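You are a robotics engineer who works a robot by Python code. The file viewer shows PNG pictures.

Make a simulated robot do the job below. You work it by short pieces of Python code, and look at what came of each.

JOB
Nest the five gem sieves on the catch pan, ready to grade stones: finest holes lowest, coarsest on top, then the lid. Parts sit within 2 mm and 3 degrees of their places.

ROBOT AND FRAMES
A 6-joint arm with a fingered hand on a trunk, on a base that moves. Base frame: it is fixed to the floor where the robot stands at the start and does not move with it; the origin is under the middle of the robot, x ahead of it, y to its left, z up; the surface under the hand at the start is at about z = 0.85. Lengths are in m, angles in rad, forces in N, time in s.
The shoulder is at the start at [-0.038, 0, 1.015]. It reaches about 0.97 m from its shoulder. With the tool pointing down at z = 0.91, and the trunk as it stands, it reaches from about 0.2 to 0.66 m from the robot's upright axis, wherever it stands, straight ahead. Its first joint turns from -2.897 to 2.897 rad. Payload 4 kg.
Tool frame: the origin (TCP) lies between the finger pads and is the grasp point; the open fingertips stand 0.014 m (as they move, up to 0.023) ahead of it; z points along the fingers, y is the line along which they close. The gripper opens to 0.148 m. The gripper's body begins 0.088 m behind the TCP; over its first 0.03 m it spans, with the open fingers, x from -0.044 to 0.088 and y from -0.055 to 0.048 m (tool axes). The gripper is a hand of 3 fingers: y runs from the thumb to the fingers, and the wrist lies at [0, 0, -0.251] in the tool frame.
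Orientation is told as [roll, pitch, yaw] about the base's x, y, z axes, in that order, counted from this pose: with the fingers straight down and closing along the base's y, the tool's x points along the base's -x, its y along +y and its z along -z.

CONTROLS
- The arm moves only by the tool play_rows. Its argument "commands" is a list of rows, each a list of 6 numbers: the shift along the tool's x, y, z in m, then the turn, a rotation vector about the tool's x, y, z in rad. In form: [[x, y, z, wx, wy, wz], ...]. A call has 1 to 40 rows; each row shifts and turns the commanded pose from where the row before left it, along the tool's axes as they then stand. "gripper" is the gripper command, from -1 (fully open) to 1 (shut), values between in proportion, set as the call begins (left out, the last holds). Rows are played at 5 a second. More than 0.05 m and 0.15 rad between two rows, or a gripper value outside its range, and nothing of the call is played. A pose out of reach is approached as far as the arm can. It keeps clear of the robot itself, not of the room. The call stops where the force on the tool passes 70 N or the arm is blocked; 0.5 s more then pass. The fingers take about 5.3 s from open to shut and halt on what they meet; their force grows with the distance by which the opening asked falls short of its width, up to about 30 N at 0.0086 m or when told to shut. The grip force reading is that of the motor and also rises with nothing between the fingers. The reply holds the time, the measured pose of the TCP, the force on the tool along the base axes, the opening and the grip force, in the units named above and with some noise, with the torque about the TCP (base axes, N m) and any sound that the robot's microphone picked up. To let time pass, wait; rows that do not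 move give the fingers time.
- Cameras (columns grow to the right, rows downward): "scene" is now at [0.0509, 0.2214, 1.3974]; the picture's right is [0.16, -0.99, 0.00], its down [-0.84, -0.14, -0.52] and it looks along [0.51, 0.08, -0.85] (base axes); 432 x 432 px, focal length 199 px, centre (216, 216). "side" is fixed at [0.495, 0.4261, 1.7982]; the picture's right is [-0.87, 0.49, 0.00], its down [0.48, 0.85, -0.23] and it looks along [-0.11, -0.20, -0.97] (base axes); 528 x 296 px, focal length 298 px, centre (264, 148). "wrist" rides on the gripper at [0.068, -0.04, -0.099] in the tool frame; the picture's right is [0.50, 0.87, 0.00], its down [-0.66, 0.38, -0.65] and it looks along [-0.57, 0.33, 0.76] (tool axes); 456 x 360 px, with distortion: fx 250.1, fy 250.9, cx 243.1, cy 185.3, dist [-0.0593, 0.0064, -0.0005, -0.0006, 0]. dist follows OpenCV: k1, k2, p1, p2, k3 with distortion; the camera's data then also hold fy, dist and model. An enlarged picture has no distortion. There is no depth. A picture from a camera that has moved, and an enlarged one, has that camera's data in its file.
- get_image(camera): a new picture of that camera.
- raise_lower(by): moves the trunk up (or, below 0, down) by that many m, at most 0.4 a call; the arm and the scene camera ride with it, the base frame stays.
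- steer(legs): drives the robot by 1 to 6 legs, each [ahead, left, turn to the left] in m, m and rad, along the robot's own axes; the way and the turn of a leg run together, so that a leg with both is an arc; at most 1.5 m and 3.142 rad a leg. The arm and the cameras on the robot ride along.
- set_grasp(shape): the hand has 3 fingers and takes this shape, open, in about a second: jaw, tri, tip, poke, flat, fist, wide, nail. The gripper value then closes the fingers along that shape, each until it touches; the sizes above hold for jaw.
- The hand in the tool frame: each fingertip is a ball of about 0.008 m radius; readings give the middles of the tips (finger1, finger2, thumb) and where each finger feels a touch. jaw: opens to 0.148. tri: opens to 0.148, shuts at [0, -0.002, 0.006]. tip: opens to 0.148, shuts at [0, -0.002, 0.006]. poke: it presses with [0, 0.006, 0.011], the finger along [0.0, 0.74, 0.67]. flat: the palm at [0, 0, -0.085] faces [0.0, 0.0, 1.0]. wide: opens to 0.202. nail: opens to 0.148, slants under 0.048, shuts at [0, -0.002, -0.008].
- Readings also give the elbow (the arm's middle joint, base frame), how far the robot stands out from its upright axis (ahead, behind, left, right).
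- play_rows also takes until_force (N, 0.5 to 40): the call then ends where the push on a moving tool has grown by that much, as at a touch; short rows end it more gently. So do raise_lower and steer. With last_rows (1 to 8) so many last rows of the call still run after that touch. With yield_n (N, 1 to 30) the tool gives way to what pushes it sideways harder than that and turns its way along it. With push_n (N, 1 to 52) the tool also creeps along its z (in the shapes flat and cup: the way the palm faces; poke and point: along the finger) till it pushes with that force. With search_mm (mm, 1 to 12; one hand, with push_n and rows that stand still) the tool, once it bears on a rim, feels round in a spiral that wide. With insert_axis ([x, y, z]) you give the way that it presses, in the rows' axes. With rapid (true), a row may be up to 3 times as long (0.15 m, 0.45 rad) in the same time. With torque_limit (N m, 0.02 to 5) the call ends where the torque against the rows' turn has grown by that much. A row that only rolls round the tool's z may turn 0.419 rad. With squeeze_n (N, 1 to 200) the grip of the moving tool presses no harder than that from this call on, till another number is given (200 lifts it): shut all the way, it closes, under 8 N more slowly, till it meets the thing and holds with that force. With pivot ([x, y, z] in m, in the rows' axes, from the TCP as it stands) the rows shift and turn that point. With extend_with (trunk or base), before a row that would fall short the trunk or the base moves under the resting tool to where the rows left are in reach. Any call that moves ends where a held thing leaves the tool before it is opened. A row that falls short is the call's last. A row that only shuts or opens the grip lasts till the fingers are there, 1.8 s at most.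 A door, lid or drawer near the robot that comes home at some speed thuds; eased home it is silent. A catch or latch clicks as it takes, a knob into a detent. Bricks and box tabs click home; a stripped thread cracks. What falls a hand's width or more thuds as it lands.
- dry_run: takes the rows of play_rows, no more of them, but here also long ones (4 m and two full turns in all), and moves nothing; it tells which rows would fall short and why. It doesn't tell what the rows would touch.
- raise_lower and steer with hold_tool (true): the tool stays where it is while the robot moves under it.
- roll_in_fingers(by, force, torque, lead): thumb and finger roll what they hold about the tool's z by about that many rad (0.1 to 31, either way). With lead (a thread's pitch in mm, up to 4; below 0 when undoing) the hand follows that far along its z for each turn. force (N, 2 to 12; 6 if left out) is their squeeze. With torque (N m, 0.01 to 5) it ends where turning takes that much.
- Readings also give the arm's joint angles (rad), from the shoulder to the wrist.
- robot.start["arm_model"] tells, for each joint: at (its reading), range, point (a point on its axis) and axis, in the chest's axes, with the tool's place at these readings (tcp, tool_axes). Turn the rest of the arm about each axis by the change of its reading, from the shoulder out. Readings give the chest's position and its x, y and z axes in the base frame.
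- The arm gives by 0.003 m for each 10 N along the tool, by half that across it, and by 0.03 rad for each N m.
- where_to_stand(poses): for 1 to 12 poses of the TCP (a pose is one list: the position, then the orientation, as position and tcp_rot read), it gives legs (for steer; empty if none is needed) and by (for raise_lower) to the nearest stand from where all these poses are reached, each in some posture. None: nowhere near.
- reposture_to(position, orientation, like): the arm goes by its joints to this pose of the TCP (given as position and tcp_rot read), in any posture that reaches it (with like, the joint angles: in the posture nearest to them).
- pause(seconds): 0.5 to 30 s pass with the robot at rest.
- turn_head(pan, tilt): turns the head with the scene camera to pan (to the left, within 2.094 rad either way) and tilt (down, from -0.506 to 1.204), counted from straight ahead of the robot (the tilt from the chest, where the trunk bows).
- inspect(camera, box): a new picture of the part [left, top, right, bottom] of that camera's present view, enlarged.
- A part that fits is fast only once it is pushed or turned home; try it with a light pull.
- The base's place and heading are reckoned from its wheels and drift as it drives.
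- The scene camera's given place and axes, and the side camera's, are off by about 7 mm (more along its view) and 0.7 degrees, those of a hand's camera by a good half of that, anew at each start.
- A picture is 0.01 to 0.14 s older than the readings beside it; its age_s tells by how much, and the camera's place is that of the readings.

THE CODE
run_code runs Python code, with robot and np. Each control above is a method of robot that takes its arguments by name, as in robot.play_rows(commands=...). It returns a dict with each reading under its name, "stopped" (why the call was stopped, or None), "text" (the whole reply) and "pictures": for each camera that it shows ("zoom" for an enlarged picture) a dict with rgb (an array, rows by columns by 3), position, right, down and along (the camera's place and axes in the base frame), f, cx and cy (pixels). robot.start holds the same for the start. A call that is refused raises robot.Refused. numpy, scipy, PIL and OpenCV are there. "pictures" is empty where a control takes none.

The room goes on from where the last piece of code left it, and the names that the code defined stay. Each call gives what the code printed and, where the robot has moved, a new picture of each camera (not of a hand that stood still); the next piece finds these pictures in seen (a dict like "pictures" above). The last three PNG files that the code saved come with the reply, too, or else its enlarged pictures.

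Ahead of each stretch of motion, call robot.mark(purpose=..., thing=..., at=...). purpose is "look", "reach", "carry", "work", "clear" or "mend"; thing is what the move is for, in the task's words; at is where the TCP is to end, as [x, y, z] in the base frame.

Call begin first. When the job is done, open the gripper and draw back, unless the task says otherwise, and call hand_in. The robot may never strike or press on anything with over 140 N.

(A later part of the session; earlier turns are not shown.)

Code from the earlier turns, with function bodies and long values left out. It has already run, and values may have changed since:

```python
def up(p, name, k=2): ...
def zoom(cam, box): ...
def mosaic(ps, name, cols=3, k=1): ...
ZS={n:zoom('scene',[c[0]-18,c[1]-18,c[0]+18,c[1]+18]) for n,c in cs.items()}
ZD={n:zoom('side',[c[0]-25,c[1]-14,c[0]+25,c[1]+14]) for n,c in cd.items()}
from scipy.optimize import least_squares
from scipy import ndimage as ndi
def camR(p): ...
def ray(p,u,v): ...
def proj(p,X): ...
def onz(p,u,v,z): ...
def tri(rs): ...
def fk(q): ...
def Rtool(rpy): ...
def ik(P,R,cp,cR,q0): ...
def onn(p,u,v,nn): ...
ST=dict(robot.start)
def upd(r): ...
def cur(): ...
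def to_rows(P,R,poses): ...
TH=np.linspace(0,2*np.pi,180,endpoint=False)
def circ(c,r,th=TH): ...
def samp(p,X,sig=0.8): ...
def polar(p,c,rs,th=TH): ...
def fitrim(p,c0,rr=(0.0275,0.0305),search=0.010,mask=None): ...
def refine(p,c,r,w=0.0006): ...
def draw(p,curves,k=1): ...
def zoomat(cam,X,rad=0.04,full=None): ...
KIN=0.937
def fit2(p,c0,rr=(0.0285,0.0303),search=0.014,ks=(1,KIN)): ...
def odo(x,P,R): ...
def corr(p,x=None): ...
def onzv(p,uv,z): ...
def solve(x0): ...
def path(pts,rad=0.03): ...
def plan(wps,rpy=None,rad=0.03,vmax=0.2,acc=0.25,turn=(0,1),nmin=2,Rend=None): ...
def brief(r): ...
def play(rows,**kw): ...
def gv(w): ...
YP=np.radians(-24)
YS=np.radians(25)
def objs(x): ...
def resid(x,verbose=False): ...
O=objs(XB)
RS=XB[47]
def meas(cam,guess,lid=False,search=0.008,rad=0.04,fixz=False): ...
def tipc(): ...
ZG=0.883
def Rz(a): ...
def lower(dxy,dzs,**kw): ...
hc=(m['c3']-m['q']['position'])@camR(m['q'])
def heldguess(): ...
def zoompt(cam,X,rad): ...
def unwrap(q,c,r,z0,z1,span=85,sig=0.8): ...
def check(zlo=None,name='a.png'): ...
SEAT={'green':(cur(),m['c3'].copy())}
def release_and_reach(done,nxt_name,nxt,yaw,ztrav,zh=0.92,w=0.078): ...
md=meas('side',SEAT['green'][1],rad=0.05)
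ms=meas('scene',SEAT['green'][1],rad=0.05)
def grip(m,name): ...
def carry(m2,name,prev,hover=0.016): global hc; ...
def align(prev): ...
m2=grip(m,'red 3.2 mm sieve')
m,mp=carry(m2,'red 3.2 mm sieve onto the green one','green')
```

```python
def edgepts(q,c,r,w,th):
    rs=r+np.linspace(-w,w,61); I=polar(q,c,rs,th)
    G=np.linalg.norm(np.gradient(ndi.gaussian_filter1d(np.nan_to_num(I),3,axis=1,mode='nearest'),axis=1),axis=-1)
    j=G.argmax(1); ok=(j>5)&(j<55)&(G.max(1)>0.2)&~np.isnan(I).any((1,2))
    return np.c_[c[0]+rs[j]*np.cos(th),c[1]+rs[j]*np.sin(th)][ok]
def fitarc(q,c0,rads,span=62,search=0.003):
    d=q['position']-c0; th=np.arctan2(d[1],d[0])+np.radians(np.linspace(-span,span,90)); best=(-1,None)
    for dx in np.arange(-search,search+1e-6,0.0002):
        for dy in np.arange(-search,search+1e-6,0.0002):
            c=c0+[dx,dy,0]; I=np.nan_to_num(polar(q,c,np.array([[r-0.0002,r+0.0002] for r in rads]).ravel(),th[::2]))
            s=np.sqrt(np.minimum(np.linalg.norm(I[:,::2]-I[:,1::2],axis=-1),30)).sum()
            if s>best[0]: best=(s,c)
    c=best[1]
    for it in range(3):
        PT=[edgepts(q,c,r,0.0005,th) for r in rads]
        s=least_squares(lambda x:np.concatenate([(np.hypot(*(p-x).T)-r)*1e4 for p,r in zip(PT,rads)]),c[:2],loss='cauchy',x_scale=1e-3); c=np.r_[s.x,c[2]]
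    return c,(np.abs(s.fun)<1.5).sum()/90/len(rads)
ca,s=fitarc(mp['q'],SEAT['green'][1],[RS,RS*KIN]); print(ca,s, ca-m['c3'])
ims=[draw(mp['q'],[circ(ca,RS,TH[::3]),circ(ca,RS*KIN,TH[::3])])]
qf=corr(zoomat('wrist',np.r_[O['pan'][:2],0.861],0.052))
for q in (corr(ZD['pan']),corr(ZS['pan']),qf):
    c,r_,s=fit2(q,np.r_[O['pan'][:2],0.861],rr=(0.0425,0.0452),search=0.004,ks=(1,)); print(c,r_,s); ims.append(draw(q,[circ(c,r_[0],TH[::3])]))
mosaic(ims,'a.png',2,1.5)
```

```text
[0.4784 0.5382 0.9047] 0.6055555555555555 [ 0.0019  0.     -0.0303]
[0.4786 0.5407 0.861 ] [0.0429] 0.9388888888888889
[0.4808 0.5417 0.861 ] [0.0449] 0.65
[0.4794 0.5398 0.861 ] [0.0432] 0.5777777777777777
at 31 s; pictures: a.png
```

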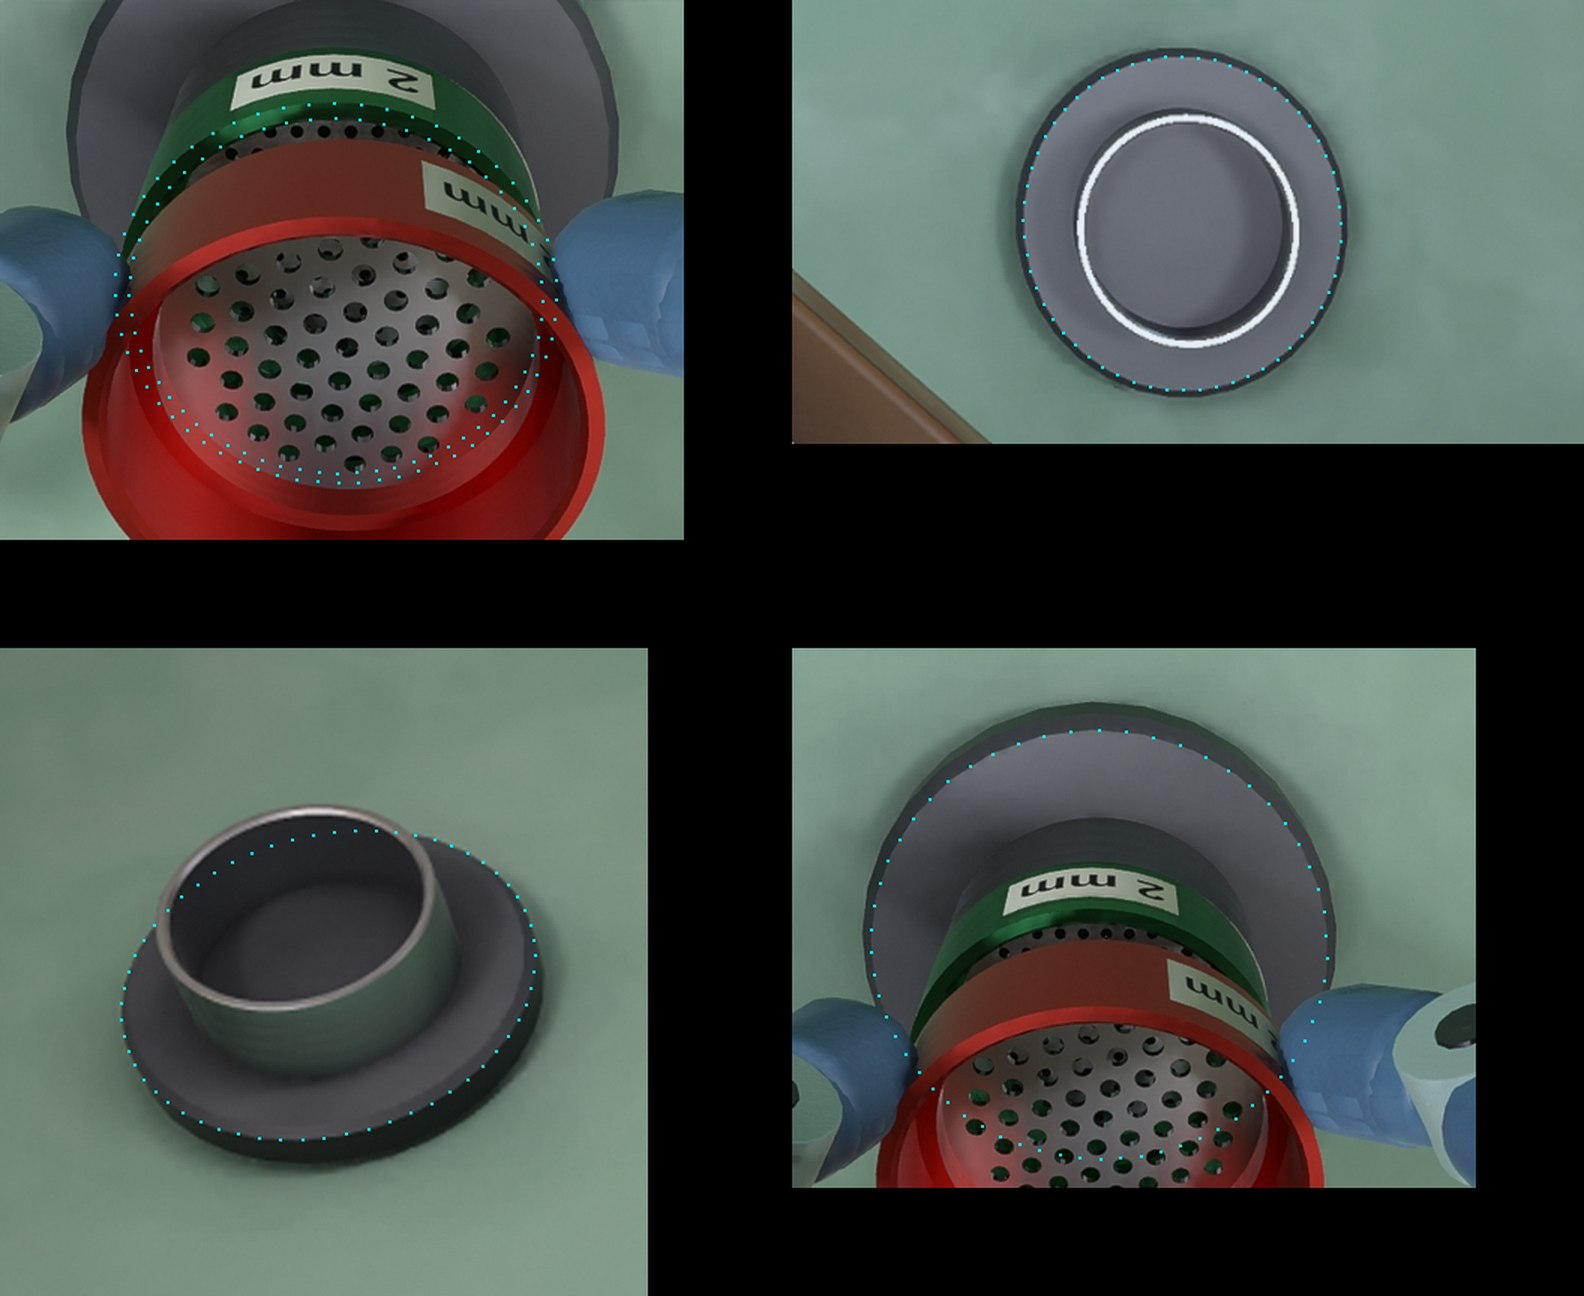

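```python
def seat(dxy,gap,name):
    d=gap-0.0025
    r=lower(dxy,[0.002,0.002]+[(d-0.004)/3]*3,until_force=3)
    if r['stopped']: return r
    P,R=cur(); robot.mark(purpose='work',thing=name,at=(P-[0,0,0.0025]).tolist())
    return lower([0,0],[0]*5,push_n=5)
r=seat([0.0016,0.0002],0.0123,'press the red 3.2 mm sieve home')
m=check()
```

```text
time_s: 31.9
position: [0.4804, 0.5399, 0.9239]
tcp_rot: [0.002, 0.002, 0.44]
force: [-0.2, -0.1, -0.2]
wrist_torque: [0.02, 0.0, 0.06]
width: 0.0536
gripper_force: 8.0
fingertips: [[0.0317, 0.0178, 0.0061], [-0.0296, 0.0181, 0.0056], [0.0005, -0.0333, 0.0066]]
touch: [[0.0258, 0.015, 0.0054], [-0.025, 0.0147, 0.0059], [0.0, -0.0291, 0.0058]]
joint angles: [-0.419, 0.559, 0.0, 1.218, -0.084, 1.194, -1.388]
joints allow a turn about the tool's z of: [4.363, -1.571]
chest position: [-0.0644, 0.202, 1.021]
time_s: 33.2
position: [0.4796, 0.5398, 0.9188]
tcp_rot: [0.002, 0.002, 0.44]
force: [-0.2, 0.6, 4.9]
mean force: [-0.11, 0.21, 1.3]
wrist_torque: [0.01, 0.02, 0.0]
width: 0.0535
gripper_force: 8.2
fingertips: [[0.0317, 0.0178, 0.0061], [-0.0296, 0.0181, 0.0056], [0.0005, -0.0333, 0.0066]]
touch: [[0.0266, 0.015, 0.0055], [-0.0252, 0.0151, 0.0066], [-0.0004, -0.0293, 0.0057]]
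joint angles: [-0.417, 0.562, 0.0, 1.225, -0.084, 1.182, -1.388]
joints allow a turn about the tool's z of: [4.363, -1.571]
chest position: [-0.0648, 0.2019, 1.021]
wrist on plane [0.4792 0.5396 0.9209] r [0.0295 0.0277] by size [0.4789 0.5392 0.9215] score 0.88
in cam [-0.0033 -0.0028  0.128 ]
at 33 s; pictures: scene, wrist, side, a.png
```

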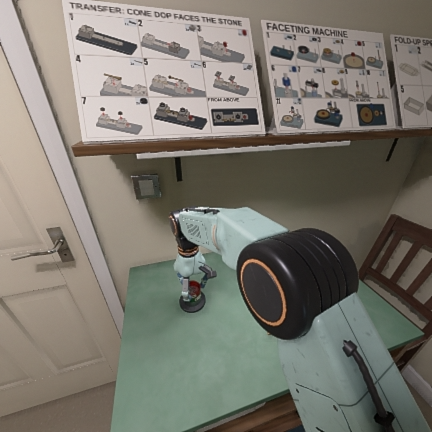

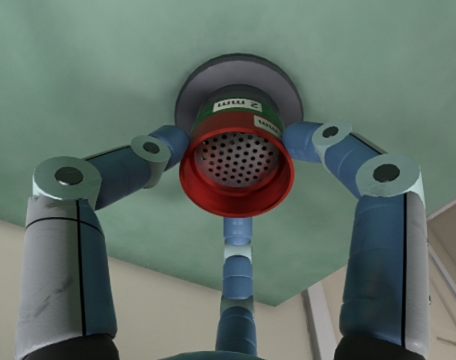

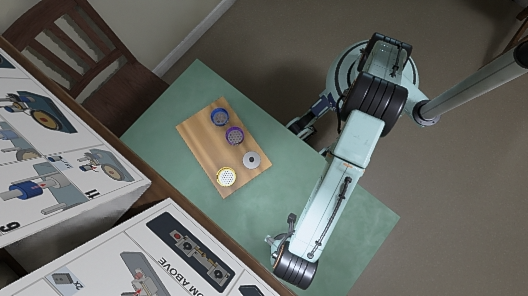

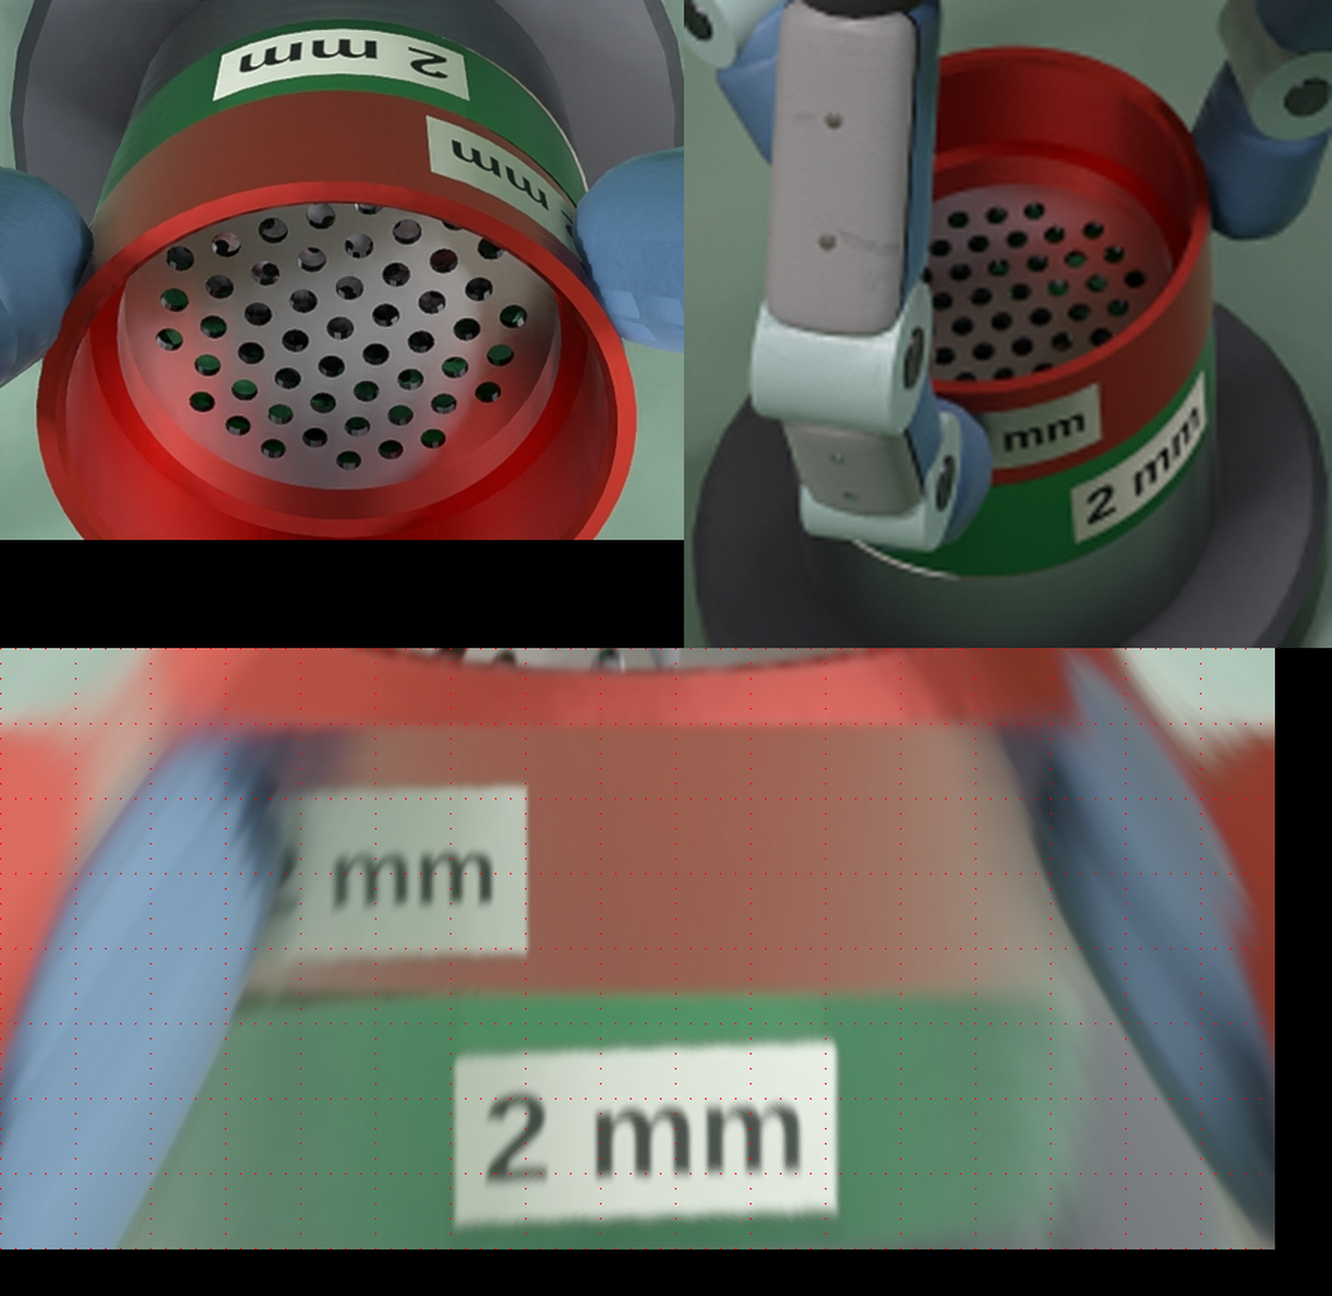

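```python
SEAT['red']=(cur(),np.r_[m['c3'][:2],0.9220])
hc=np.array([-0.0035,-0.0033,0.129])
r=release_and_reach('red 3.2 mm sieve','yellow 4.6 mm sieve',O['yellow'],np.radians(-5),0.97)
def look(n_,prev):
    m=meas('wrist',O[n_],search=0.012,lid=n_=='lid'); md=meas('side',SEAT[prev][1],rad=0.05); ms=meas('scene',SEAT[prev][1],rad=0.055)
    print('hand axis',heldguess())
    mosaic([m['im'],md['im'],ms['im']],'a.png',3,1.2); return m
m=look('yellow','red')
```

```text
time_s: 34.8
position: [0.4796, 0.5398, 0.9187]
tcp_rot: [0.002, 0.002, 0.44]
force: [0.1, -1.1, 0.9]
mean force: [-0.01, 0.17, 0.7]
wrist_torque: [-0.01, 0.0, 0.0]
width: 0.0774
gripper_force: 0.0
fingertips: [[0.0412, 0.0244, 0.0061], [-0.0396, 0.0238, 0.0054], [0.0002, -0.0481, 0.0061]]
joint angles: [-0.417, 0.562, 0.0, 1.225, -0.084, 1.183, -1.388]
joints allow a turn about the tool's z of: [4.363, -1.571]
chest position: [-0.0645, 0.202, 1.021]
time_s: 37.7
position: [0.5288, 0.2647, 0.9176]
tcp_rot: [-0.002, -0.001, -0.087]
force: [0.1, -0.4, 0.4]
wrist_torque: [0.0, 0.0, 0.05]
width: 0.0775
gripper_force: 0.0
fingertips: [[0.0412, 0.0244, 0.0061], [-0.0396, 0.0238, 0.0054], [0.0002, -0.0481, 0.0061]]
joint angles: [0.086, 0.419, 0.0, 1.459, 0.016, 1.07, -1.395]
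joints allow a turn about the tool's z of: [4.363, -1.571]
chest position: [-0.0645, 0.202, 1.021]
wrist on plane [0.5299 0.2629 0.8853] r [0.0293 0.0274] by size [0.5303 0.2631 0.8846] score 0.93
side on plane [0.479  0.5396 0.922 ] r [0.0294 0.0276] by size [0.479  0.5395 0.9232] score 0.96
scene on plane [0.4801 0.5403 0.922 ] r [0.0296 0.0278] by size [0.4769 0.5395 0.9258] score 0.83
hand axis [0.5289 0.2639 0.92  ]
at 38 s; pictures: scene, wrist, side, a.png
```

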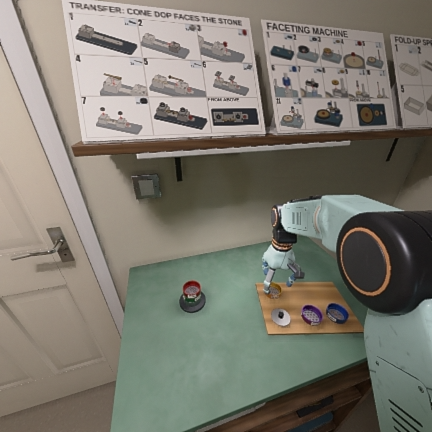

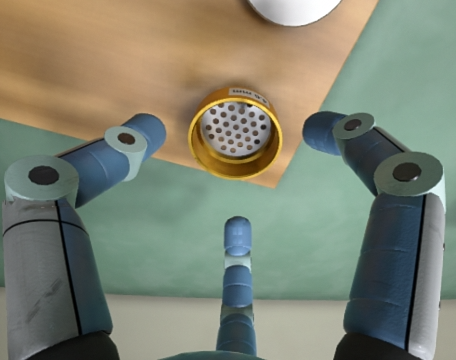

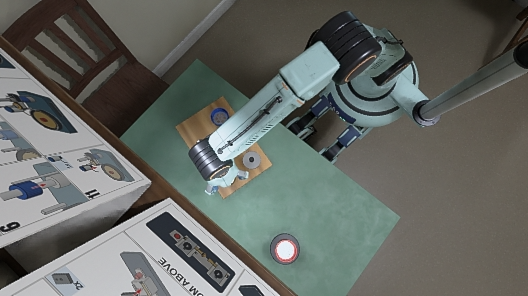

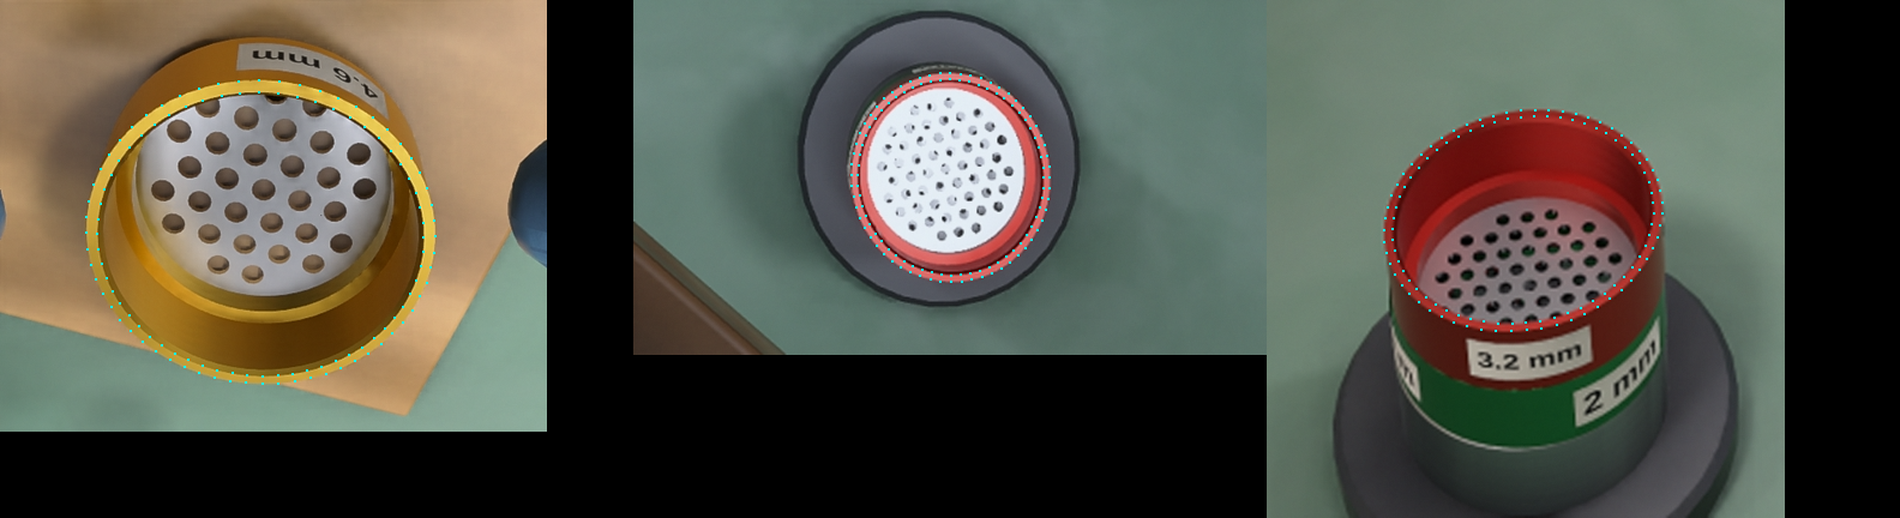

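```python
def align(prev):
    cs_=SEAT[prev][1]
    m=meas('wrist',heldguess()); print('in cam',(m['c3']-m['q']['position'])@camR(m['q']))
    q=corr(zoomat('wrist',cs_,0.04)); ca,s=fitarc(q,cs_,[RS,RS*KIN]); print('stack',ca,s,'delta',ca-m['c3'])
    mh=meas('scene',m['c3'],rad=0.05)
    mosaic([m['im'],draw(q,[circ(ca,RS,TH[::3]),circ(ca,RS*KIN,TH[::3])]),mh['im']],'a.png',3,1.3)
    return m,ca-m['c3']
m2=grip(m,'yellow 4.6 mm sieve')
m,dl=carry(m2,'yellow 4.6 mm sieve onto the red one','red',hover=0.018)
```

```text
time_s: 39.1
position: [0.5307, 0.2661, 0.8824]
tcp_rot: [-0.002, -0.001, -0.087]
force: [-0.3, -0.3, -0.4]
wrist_torque: [0.01, 0.0, -0.01]
width: 0.0775
gripper_force: 0.1
fingertips: [[0.0412, 0.0244, 0.0061], [-0.0396, 0.0238, 0.0054], [0.0002, -0.0481, 0.0061]]
joint angles: [0.084, 0.464, 0.0, 1.491, 0.016, 0.993, -1.395]
joints allow a turn about the tool's z of: [4.363, -1.571]
chest position: [-0.0645, 0.202, 1.021]
wrist on plane [0.5295 0.2647 0.8846] r [0.0293 0.0275] by size [0.5297 0.2648 0.8844] score 0.89
off [-0.0001 -0.0009  0.0003]
time_s: 40.8
position: [0.5308, 0.2661, 0.8825]
tcp_rot: [-0.002, -0.003, -0.087]
force: [0.4, -0.4, -0.5]
mean force: [-0.1, 0.02, 0.03]
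wrist_torque: [0.02, -0.01, 0.02]
width: 0.0551
gripper_force: 7.7
fingertips: [[0.0302, 0.0176, 0.0065], [-0.0306, 0.0168, 0.0052], [-0.0001, -0.0352, 0.0058]]
touch: [[0.0258, 0.0147, 0.0063], [-0.0262, 0.0145, 0.0045], [0.0001, -0.0289, 0.006]]
joint angles: [0.084, 0.464, 0.0, 1.491, 0.016, 0.993, -1.395]
joints allow a turn about the tool's z of: [4.363, -1.571]
chest position: [-0.0645, 0.202, 1.021]
wrist on plane [0.5311 0.2658 0.8842] r [0.0296 0.0277] by size [0.5305 0.2656 0.8849] score 0.89
off [ 0.0005 -0.0002  0.0008]
time_s: 43.8
position: [0.4819, 0.5375, 0.953]
tcp_rot: [0.002, -0.003, 0.433]
force: [0.4, 0.1, -0.9]
wrist_torque: [0.01, 0.02, -0.04]
width: 0.0548
gripper_force: 7.8
fingertips: [[0.031, 0.0176, 0.006], [-0.0299, 0.0187, 0.0053], [-0.0001, -0.0352, 0.0058]]
touch: [[0.026, 0.0156, 0.0056], [-0.025, 0.0146, 0.0049], [-0.0003, -0.029, 0.0062]]
joint angles: [-0.417, 0.529, 0.0, 1.18, -0.08, 1.253, -1.388]
joints allow a turn about the tool's z of: [4.363, -1.571]
chest position: [-0.0645, 0.202, 1.021]
wrist on plane [0.4792 0.5371 0.9566] r [0.0294 0.0276] by size [0.4792 0.5371 0.9566] score 0.76
in cam [-0.0036 -0.0029  0.1283]
stack [0.4781 0.5391 0.922 ] 0.6666666666666666 delta [-0.0011  0.002  -0.0346]
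scene on plane [0.4809 0.5389 0.9566] r [0.0299 0.0281] by size [0.4725 0.5367 0.9658] score 0.49
at 44 s; pictures: scene, wrist, side, a.png
```

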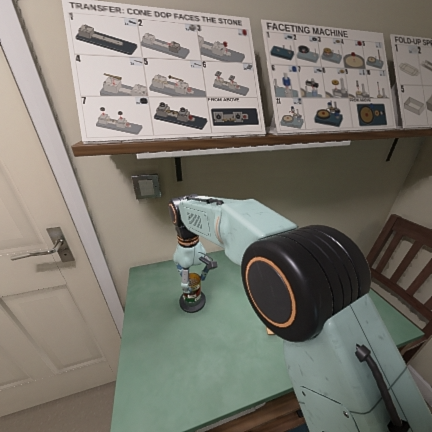

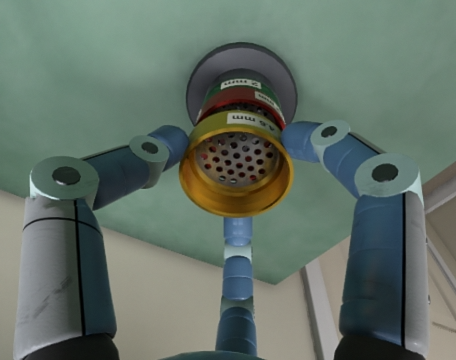

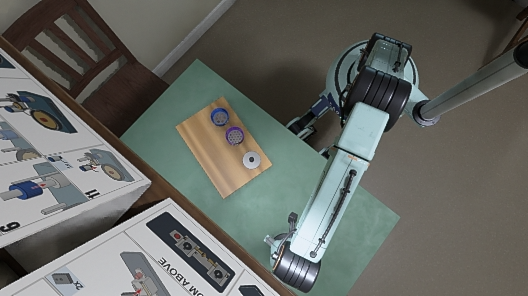

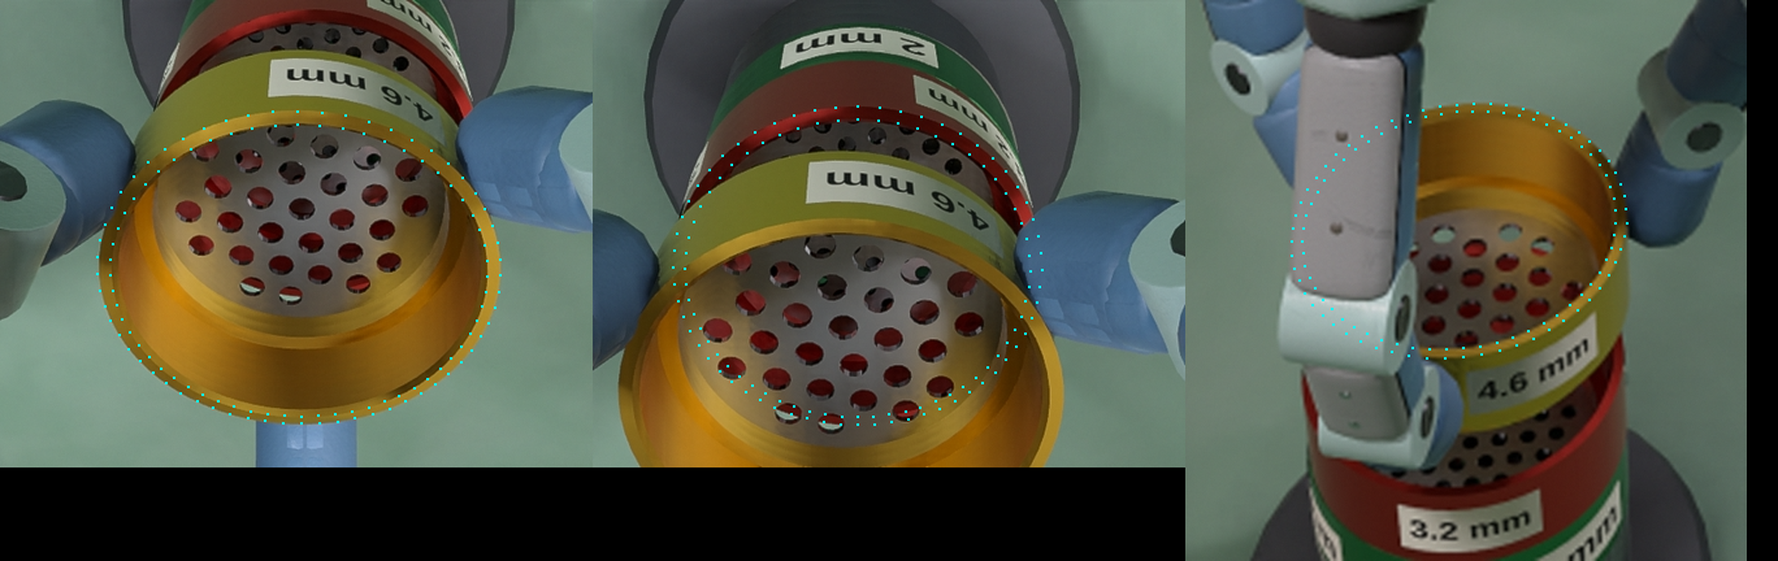

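```python
r=seat([-0.0013,0.0022],0.0166,'press the yellow 4.6 mm sieve home')
m=check()
```

```text
time_s: 45.1
position: [0.4793, 0.5396, 0.9398]
tcp_rot: [0.003, -0.003, 0.433]
force: [0.2, -0.4, -0.3]
wrist_torque: [0.02, 0.0, 0.01]
width: 0.0548
gripper_force: 7.9
fingertips: [[0.0296, 0.0179, 0.0057], [-0.0302, 0.0173, 0.0047], [-0.0001, -0.0352, 0.0058]]
touch: [[0.026, 0.0153, 0.0064], [-0.0254, 0.0152, 0.0053], [0.0007, -0.0287, 0.0056]]
joint angles: [-0.421, 0.539, 0.0, 1.203, -0.08, 1.22, -1.382]
joints allow a turn about the tool's z of: [4.363, -1.571]
chest position: [-0.0645, 0.202, 1.021]
time_s: 46.3
position: [0.4807, 0.5396, 0.9378]
tcp_rot: [0.003, -0.005, 0.433]
force: [-0.1, -0.4, 4.6]
mean force: [0.51, 0.28, 2.08]
wrist_torque: [-0.04, 0.0, 0.0]
width: 0.0549
gripper_force: 8.1
fingertips: [[0.0296, 0.0179, 0.0057], [-0.0302, 0.0173, 0.0047], [-0.0001, -0.0352, 0.0058]]
touch: [[0.0251, 0.0151, 0.0066], [-0.0268, 0.0148, 0.0051], [0.0, -0.0294, 0.0062]]
joint angles: [-0.421, 0.543, 0.0, 1.208, -0.08, 1.211, -1.382]
joints allow a turn about the tool's z of: [4.363, -1.571]
chest position: [-0.0647, 0.2019, 1.021]
wrist on plane [0.4792 0.54   0.9402] r [0.0295 0.0277] by size [0.479  0.5397 0.9406] score 0.87
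in cam [-0.0038 -0.0023  0.1283]
at 46 s; pictures: scene, wrist, side, a.png
```

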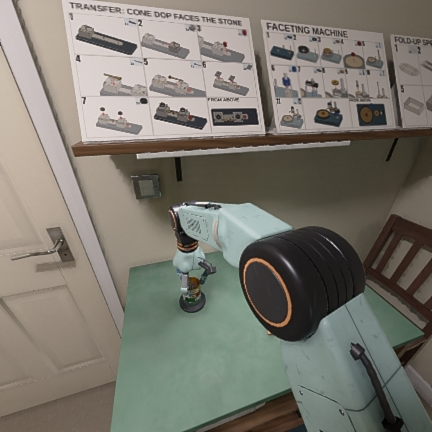

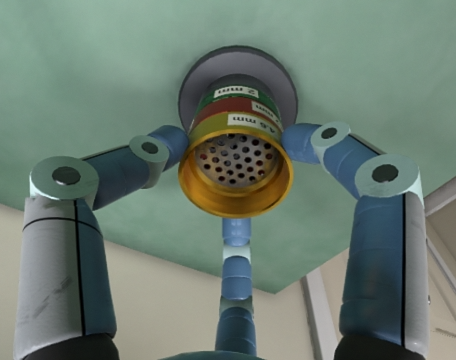

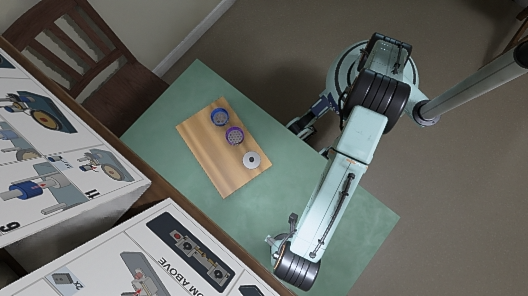

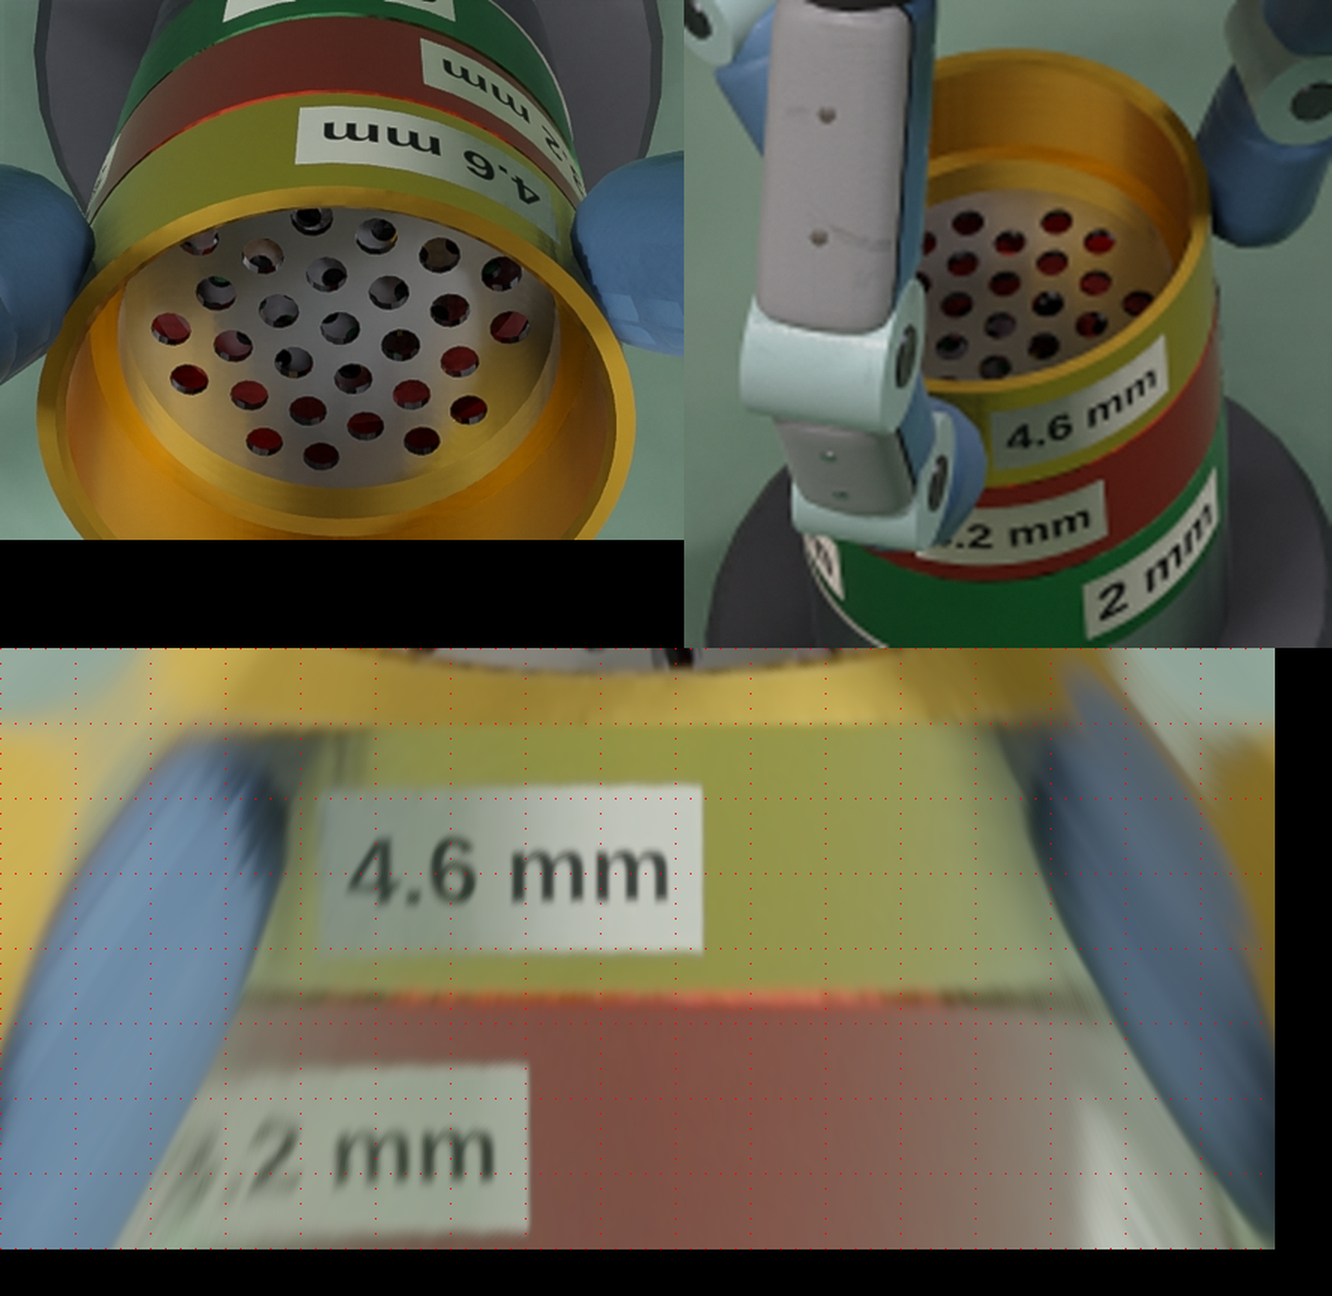

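```python
SEAT['yellow']=((np.array([0.4795,0.5400,0.9378]),cur()[1]),np.r_[m['c3'][:2],0.9402])
hc=np.array([-0.0035,-0.0033,0.129])
r=release_and_reach('yellow 4.6 mm sieve','purple 6.4 mm sieve',O['purple'],np.radians(-28),0.988)
m=look('purple','yellow')
```

```text
time_s: 47.9
position: [0.4807, 0.5396, 0.9378]
tcp_rot: [0.003, -0.003, 0.433]
force: [0.1, 0.0, 0.4]
mean force: [0.31, 0.07, 0.71]
wrist_torque: [-0.02, -0.04, 0.03]
width: 0.0778
gripper_force: 0.0
fingertips: [[0.0401, 0.0245, 0.0063], [-0.0413, 0.023, 0.0064], [-0.0001, -0.047, 0.0058]]
joint angles: [-0.421, 0.541, 0.0, 1.208, -0.08, 1.213, -1.382]
joints allow a turn about the tool's z of: [4.363, -1.571]
chest position: [-0.0645, 0.202, 1.021]
time_s: 51.2
position: [0.4446, 0.1616, 0.9161]
tcp_rot: [-0.003, -0.005, -0.488]
force: [0.0, 0.0, -0.4]
wrist_torque: [-0.02, 0.01, -0.03]
width: 0.0779
gripper_force: 0.0
fingertips: [[0.0419, 0.0243, 0.0061], [-0.0413, 0.023, 0.0064], [-0.0001, -0.047, 0.0058]]
joint angles: [0.297, 0.22, 0.0, 1.812, 0.065, 0.923, -1.232]
joints allow a turn about the tool's z of: [4.189, -1.745]
chest position: [-0.0645, 0.202, 1.021]
wrist on plane [0.444  0.1605 0.8853] r [0.0291 0.0272] by size [0.4449 0.1605 0.8837] score 0.92
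side on plane [0.4792 0.5404 0.9402] r [0.0295 0.0276] by size [0.4792 0.5402 0.9417] score 0.98
scene on plane [0.4801 0.541  0.9402] r [0.0296 0.0277] by size [0.4769 0.5401 0.9438] score 0.91
hand axis [0.444  0.1627 0.9183]
at 51 s; pictures: scene, wrist, side, a.png
```

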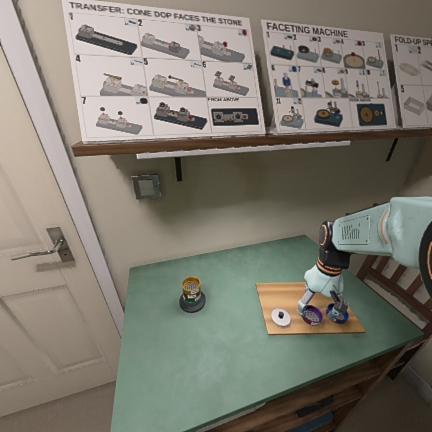

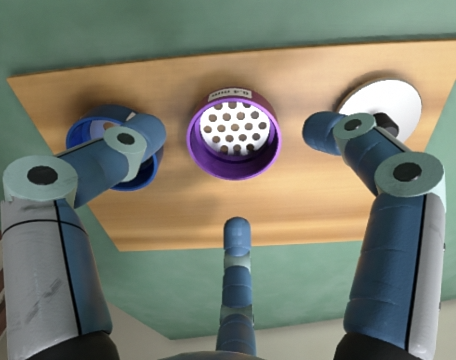

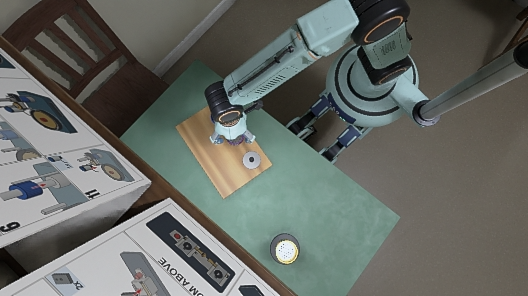

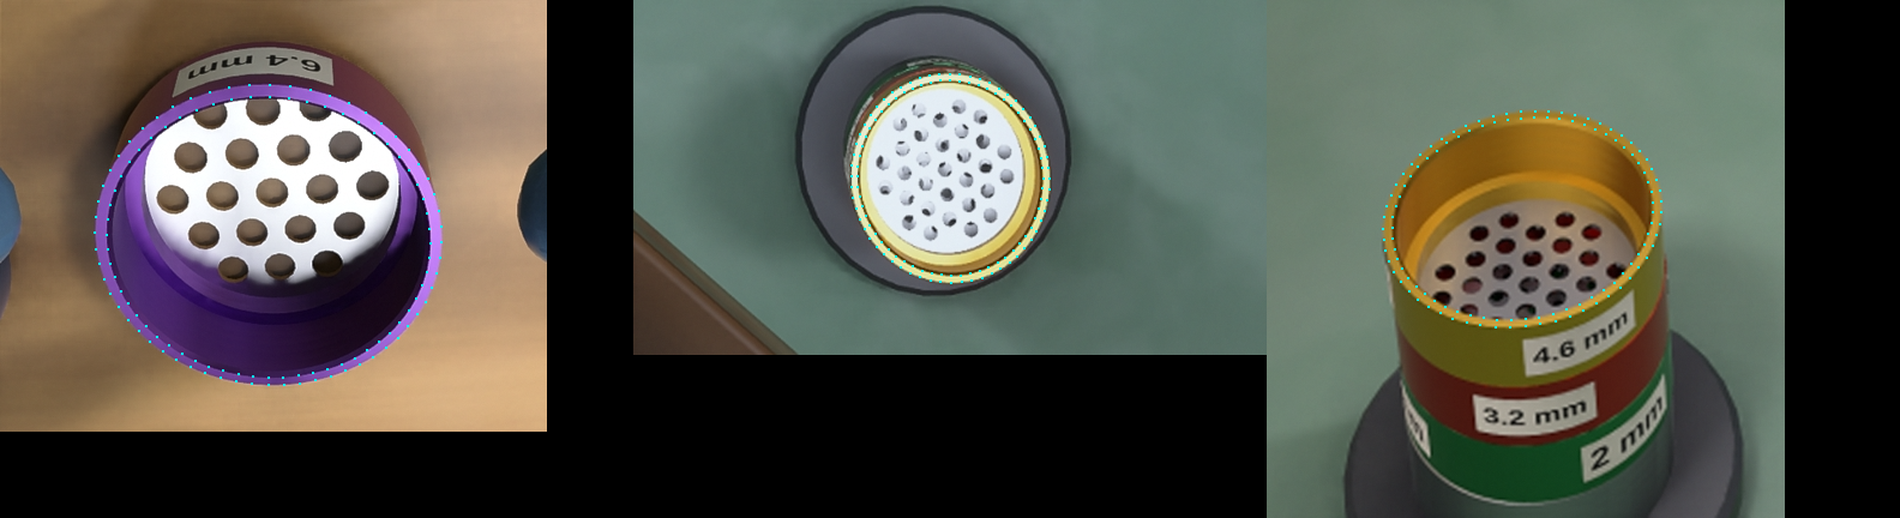

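```python
m2=grip(m,'purple 6.4 mm sieve')
m,dl=carry(m2,'purple 6.4 mm sieve onto the yellow one','yellow',hover=0.018)
```

```text
time_s: 52.6
position: [0.446, 0.1598, 0.8817]
tcp_rot: [0.0, -0.009, -0.488]
force: [-0.5, -0.4, 0.2]
wrist_torque: [-0.02, 0.0, 0.0]
width: 0.0779
gripper_force: 0.1
fingertips: [[0.0419, 0.0243, 0.0061], [-0.0413, 0.023, 0.0064], [-0.0001, -0.047, 0.0058]]
joint angles: [0.297, 0.271, 0.0, 1.847, 0.07, 0.838, -1.239]
joints allow a turn about the tool's z of: [4.189, -1.745]
chest position: [-0.0645, 0.202, 1.021]
wrist on plane [0.4457 0.1602 0.8837] r [0.0295 0.0276] by size [0.4453 0.1602 0.8841] score 0.87
off [ 0.0002 -0.     -0.0001]
time_s: 54.2
position: [0.4461, 0.1598, 0.8817]
tcp_rot: [0.0, -0.009, -0.488]
force: [-0.4, -0.5, -0.7]
mean force: [0.0, 0.16, 0.25]
wrist_torque: [0.0, 0.04, -0.02]
width: 0.0537
gripper_force: 8.3
fingertips: [[0.0306, 0.0186, 0.0058], [-0.0312, 0.0179, 0.0064], [-0.0002, -0.0342, 0.0062]]
touch: [[0.0249, 0.0148, 0.0049], [-0.0255, 0.0148, 0.0066], [0.0, -0.0288, 0.006]]
joint angles: [0.297, 0.271, 0.0, 1.847, 0.068, 0.836, -1.239]
joints allow a turn about the tool's z of: [4.189, -1.745]
chest position: [-0.0645, 0.202, 1.021]
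wrist on plane [0.4459 0.1603 0.8843] r [0.0294 0.0275] by size [0.4461 0.1603 0.8842] score 0.84
off [ 0.0009 -0.0001 -0.0001]
time_s: 57.9
position: [0.4771, 0.5371, 0.9765]
tcp_rot: [0.003, -0.006, 0.43]
force: [-0.5, -0.1, -0.1]
wrist_torque: [0.01, -0.02, 0.04]
width: 0.0537
gripper_force: 8.0
fingertips: [[0.0306, 0.0186, 0.0058], [-0.0312, 0.0179, 0.0064], [-0.0002, -0.0342, 0.0062]]
touch: [[0.0262, 0.0153, 0.0061], [-0.0255, 0.0144, 0.0065], [0.0003, -0.0294, 0.0064]]
joint angles: [-0.422, 0.508, 0.0, 1.155, -0.079, 1.299, -1.386]
joints allow a turn about the tool's z of: [4.363, -1.571]
chest position: [-0.0645, 0.2019, 1.021]
wrist on plane [0.4783 0.5388 0.9787] r [0.0294 0.0275] by size [0.4783 0.5388 0.9787] score 0.86
in cam [-0.0036 -0.0027  0.1297]
stack [0.4798 0.5408 0.9402] 0.6722222222222223 delta [ 0.0015  0.002  -0.0385]
scene on plane [0.4783 0.539  0.9787] r [0.0293 0.0275] by size [0.4796 0.5393 0.9774] score 0.47
at 58 s; pictures: scene, wrist, side, a.png
```

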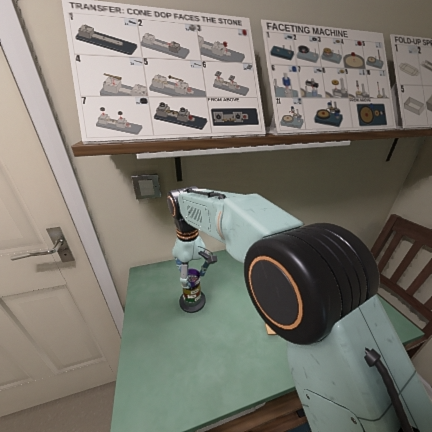

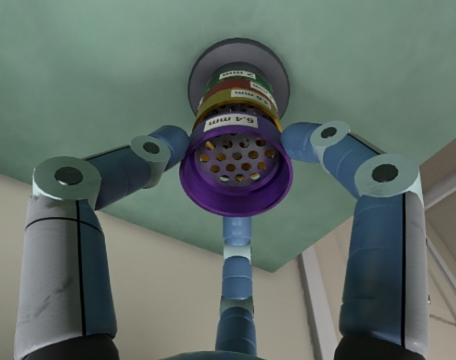

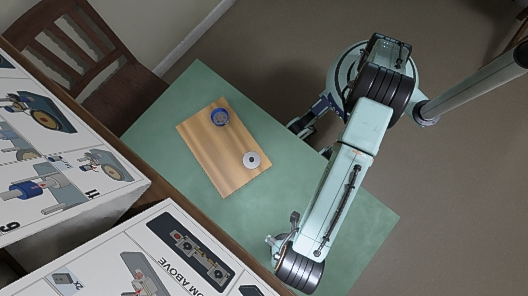

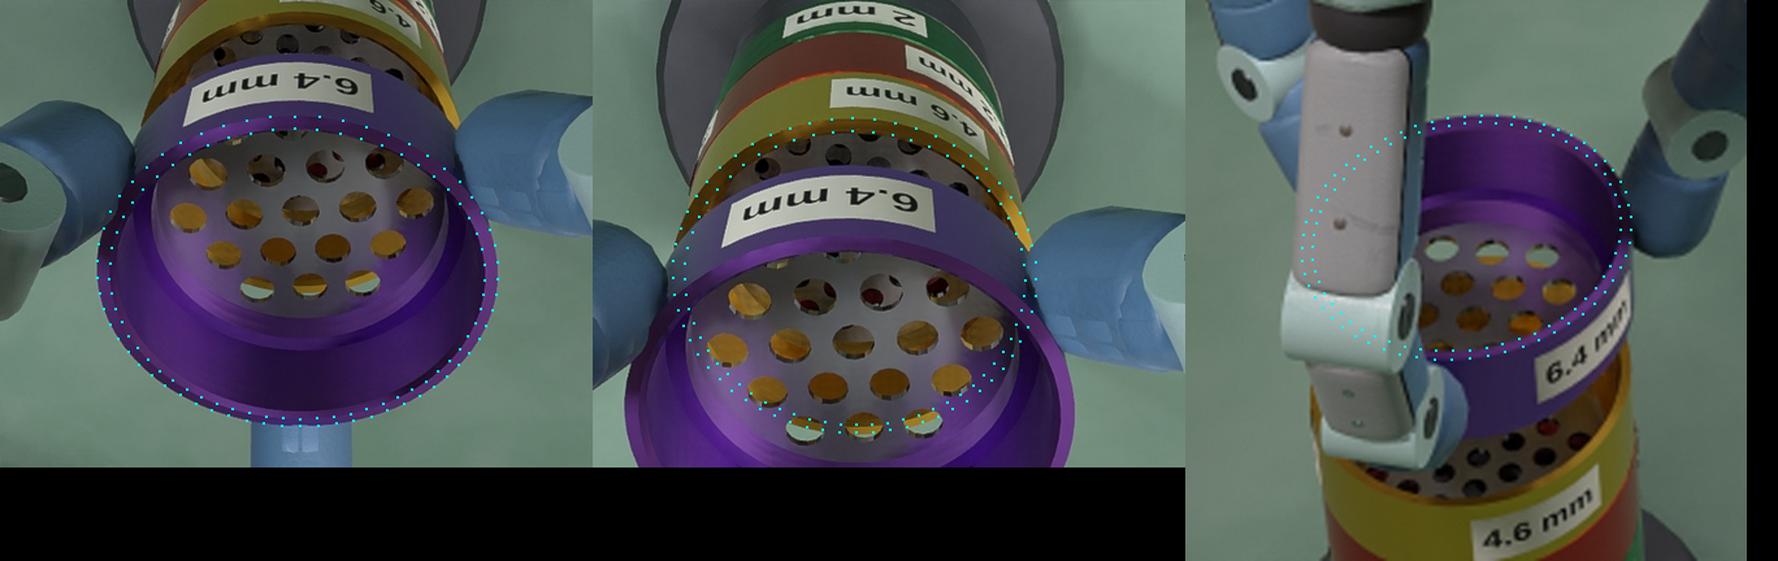

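```python
r=seat([0.0013,0.0019],0.0205,'press the purple 6.4 mm sieve home')
m=check()
```

```text
time_s: 59.3
position: [0.4798, 0.5411, 0.9562]
tcp_rot: [0.006, -0.006, 0.43]
force: [0.3, -0.2, -0.1]
wrist_torque: [0.01, 0.0, -0.02]
width: 0.0533
gripper_force: 7.8
fingertips: [[0.0306, 0.0186, 0.0058], [-0.0312, 0.0179, 0.0064], [-0.0002, -0.0342, 0.0062]]
touch: [[0.0251, 0.0145, 0.0058], [-0.0264, 0.0142, 0.0068], [0.0003, -0.0283, 0.0062]]
joint angles: [-0.421, 0.525, 0.0, 1.176, -0.079, 1.257, -1.382]
joints allow a turn about the tool's z of: [4.363, -1.571]
chest position: [-0.0645, 0.202, 1.021]
time_s: 60.6
position: [0.4803, 0.5392, 0.9564]
tcp_rot: [0.006, -0.008, 0.43]
force: [0.3, 0.0, 5.2]
mean force: [0.09, -0.29, 3.07]
wrist_torque: [-0.02, -0.04, 0.0]
width: 0.0536
gripper_force: 8.2
fingertips: [[0.0306, 0.0186, 0.0058], [-0.0312, 0.0179, 0.0064], [-0.0002, -0.0342, 0.0062]]
touch: [[0.0241, 0.015, 0.0064], [-0.0259, 0.0152, 0.0066], [0.0005, -0.0283, 0.0062]]
joint angles: [-0.421, 0.527, 0.0, 1.182, -0.079, 1.25, -1.382]
joints allow a turn about the tool's z of: [4.363, -1.571]
chest position: [-0.0647, 0.2018, 1.021]
wrist on plane [0.4798 0.5414 0.9574] r [0.0295 0.0277] by size [0.4795 0.541  0.9579] score 0.86
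in cam [-0.0034 -0.0022  0.1295]
at 61 s; pictures: scene, wrist, side, a.png
```

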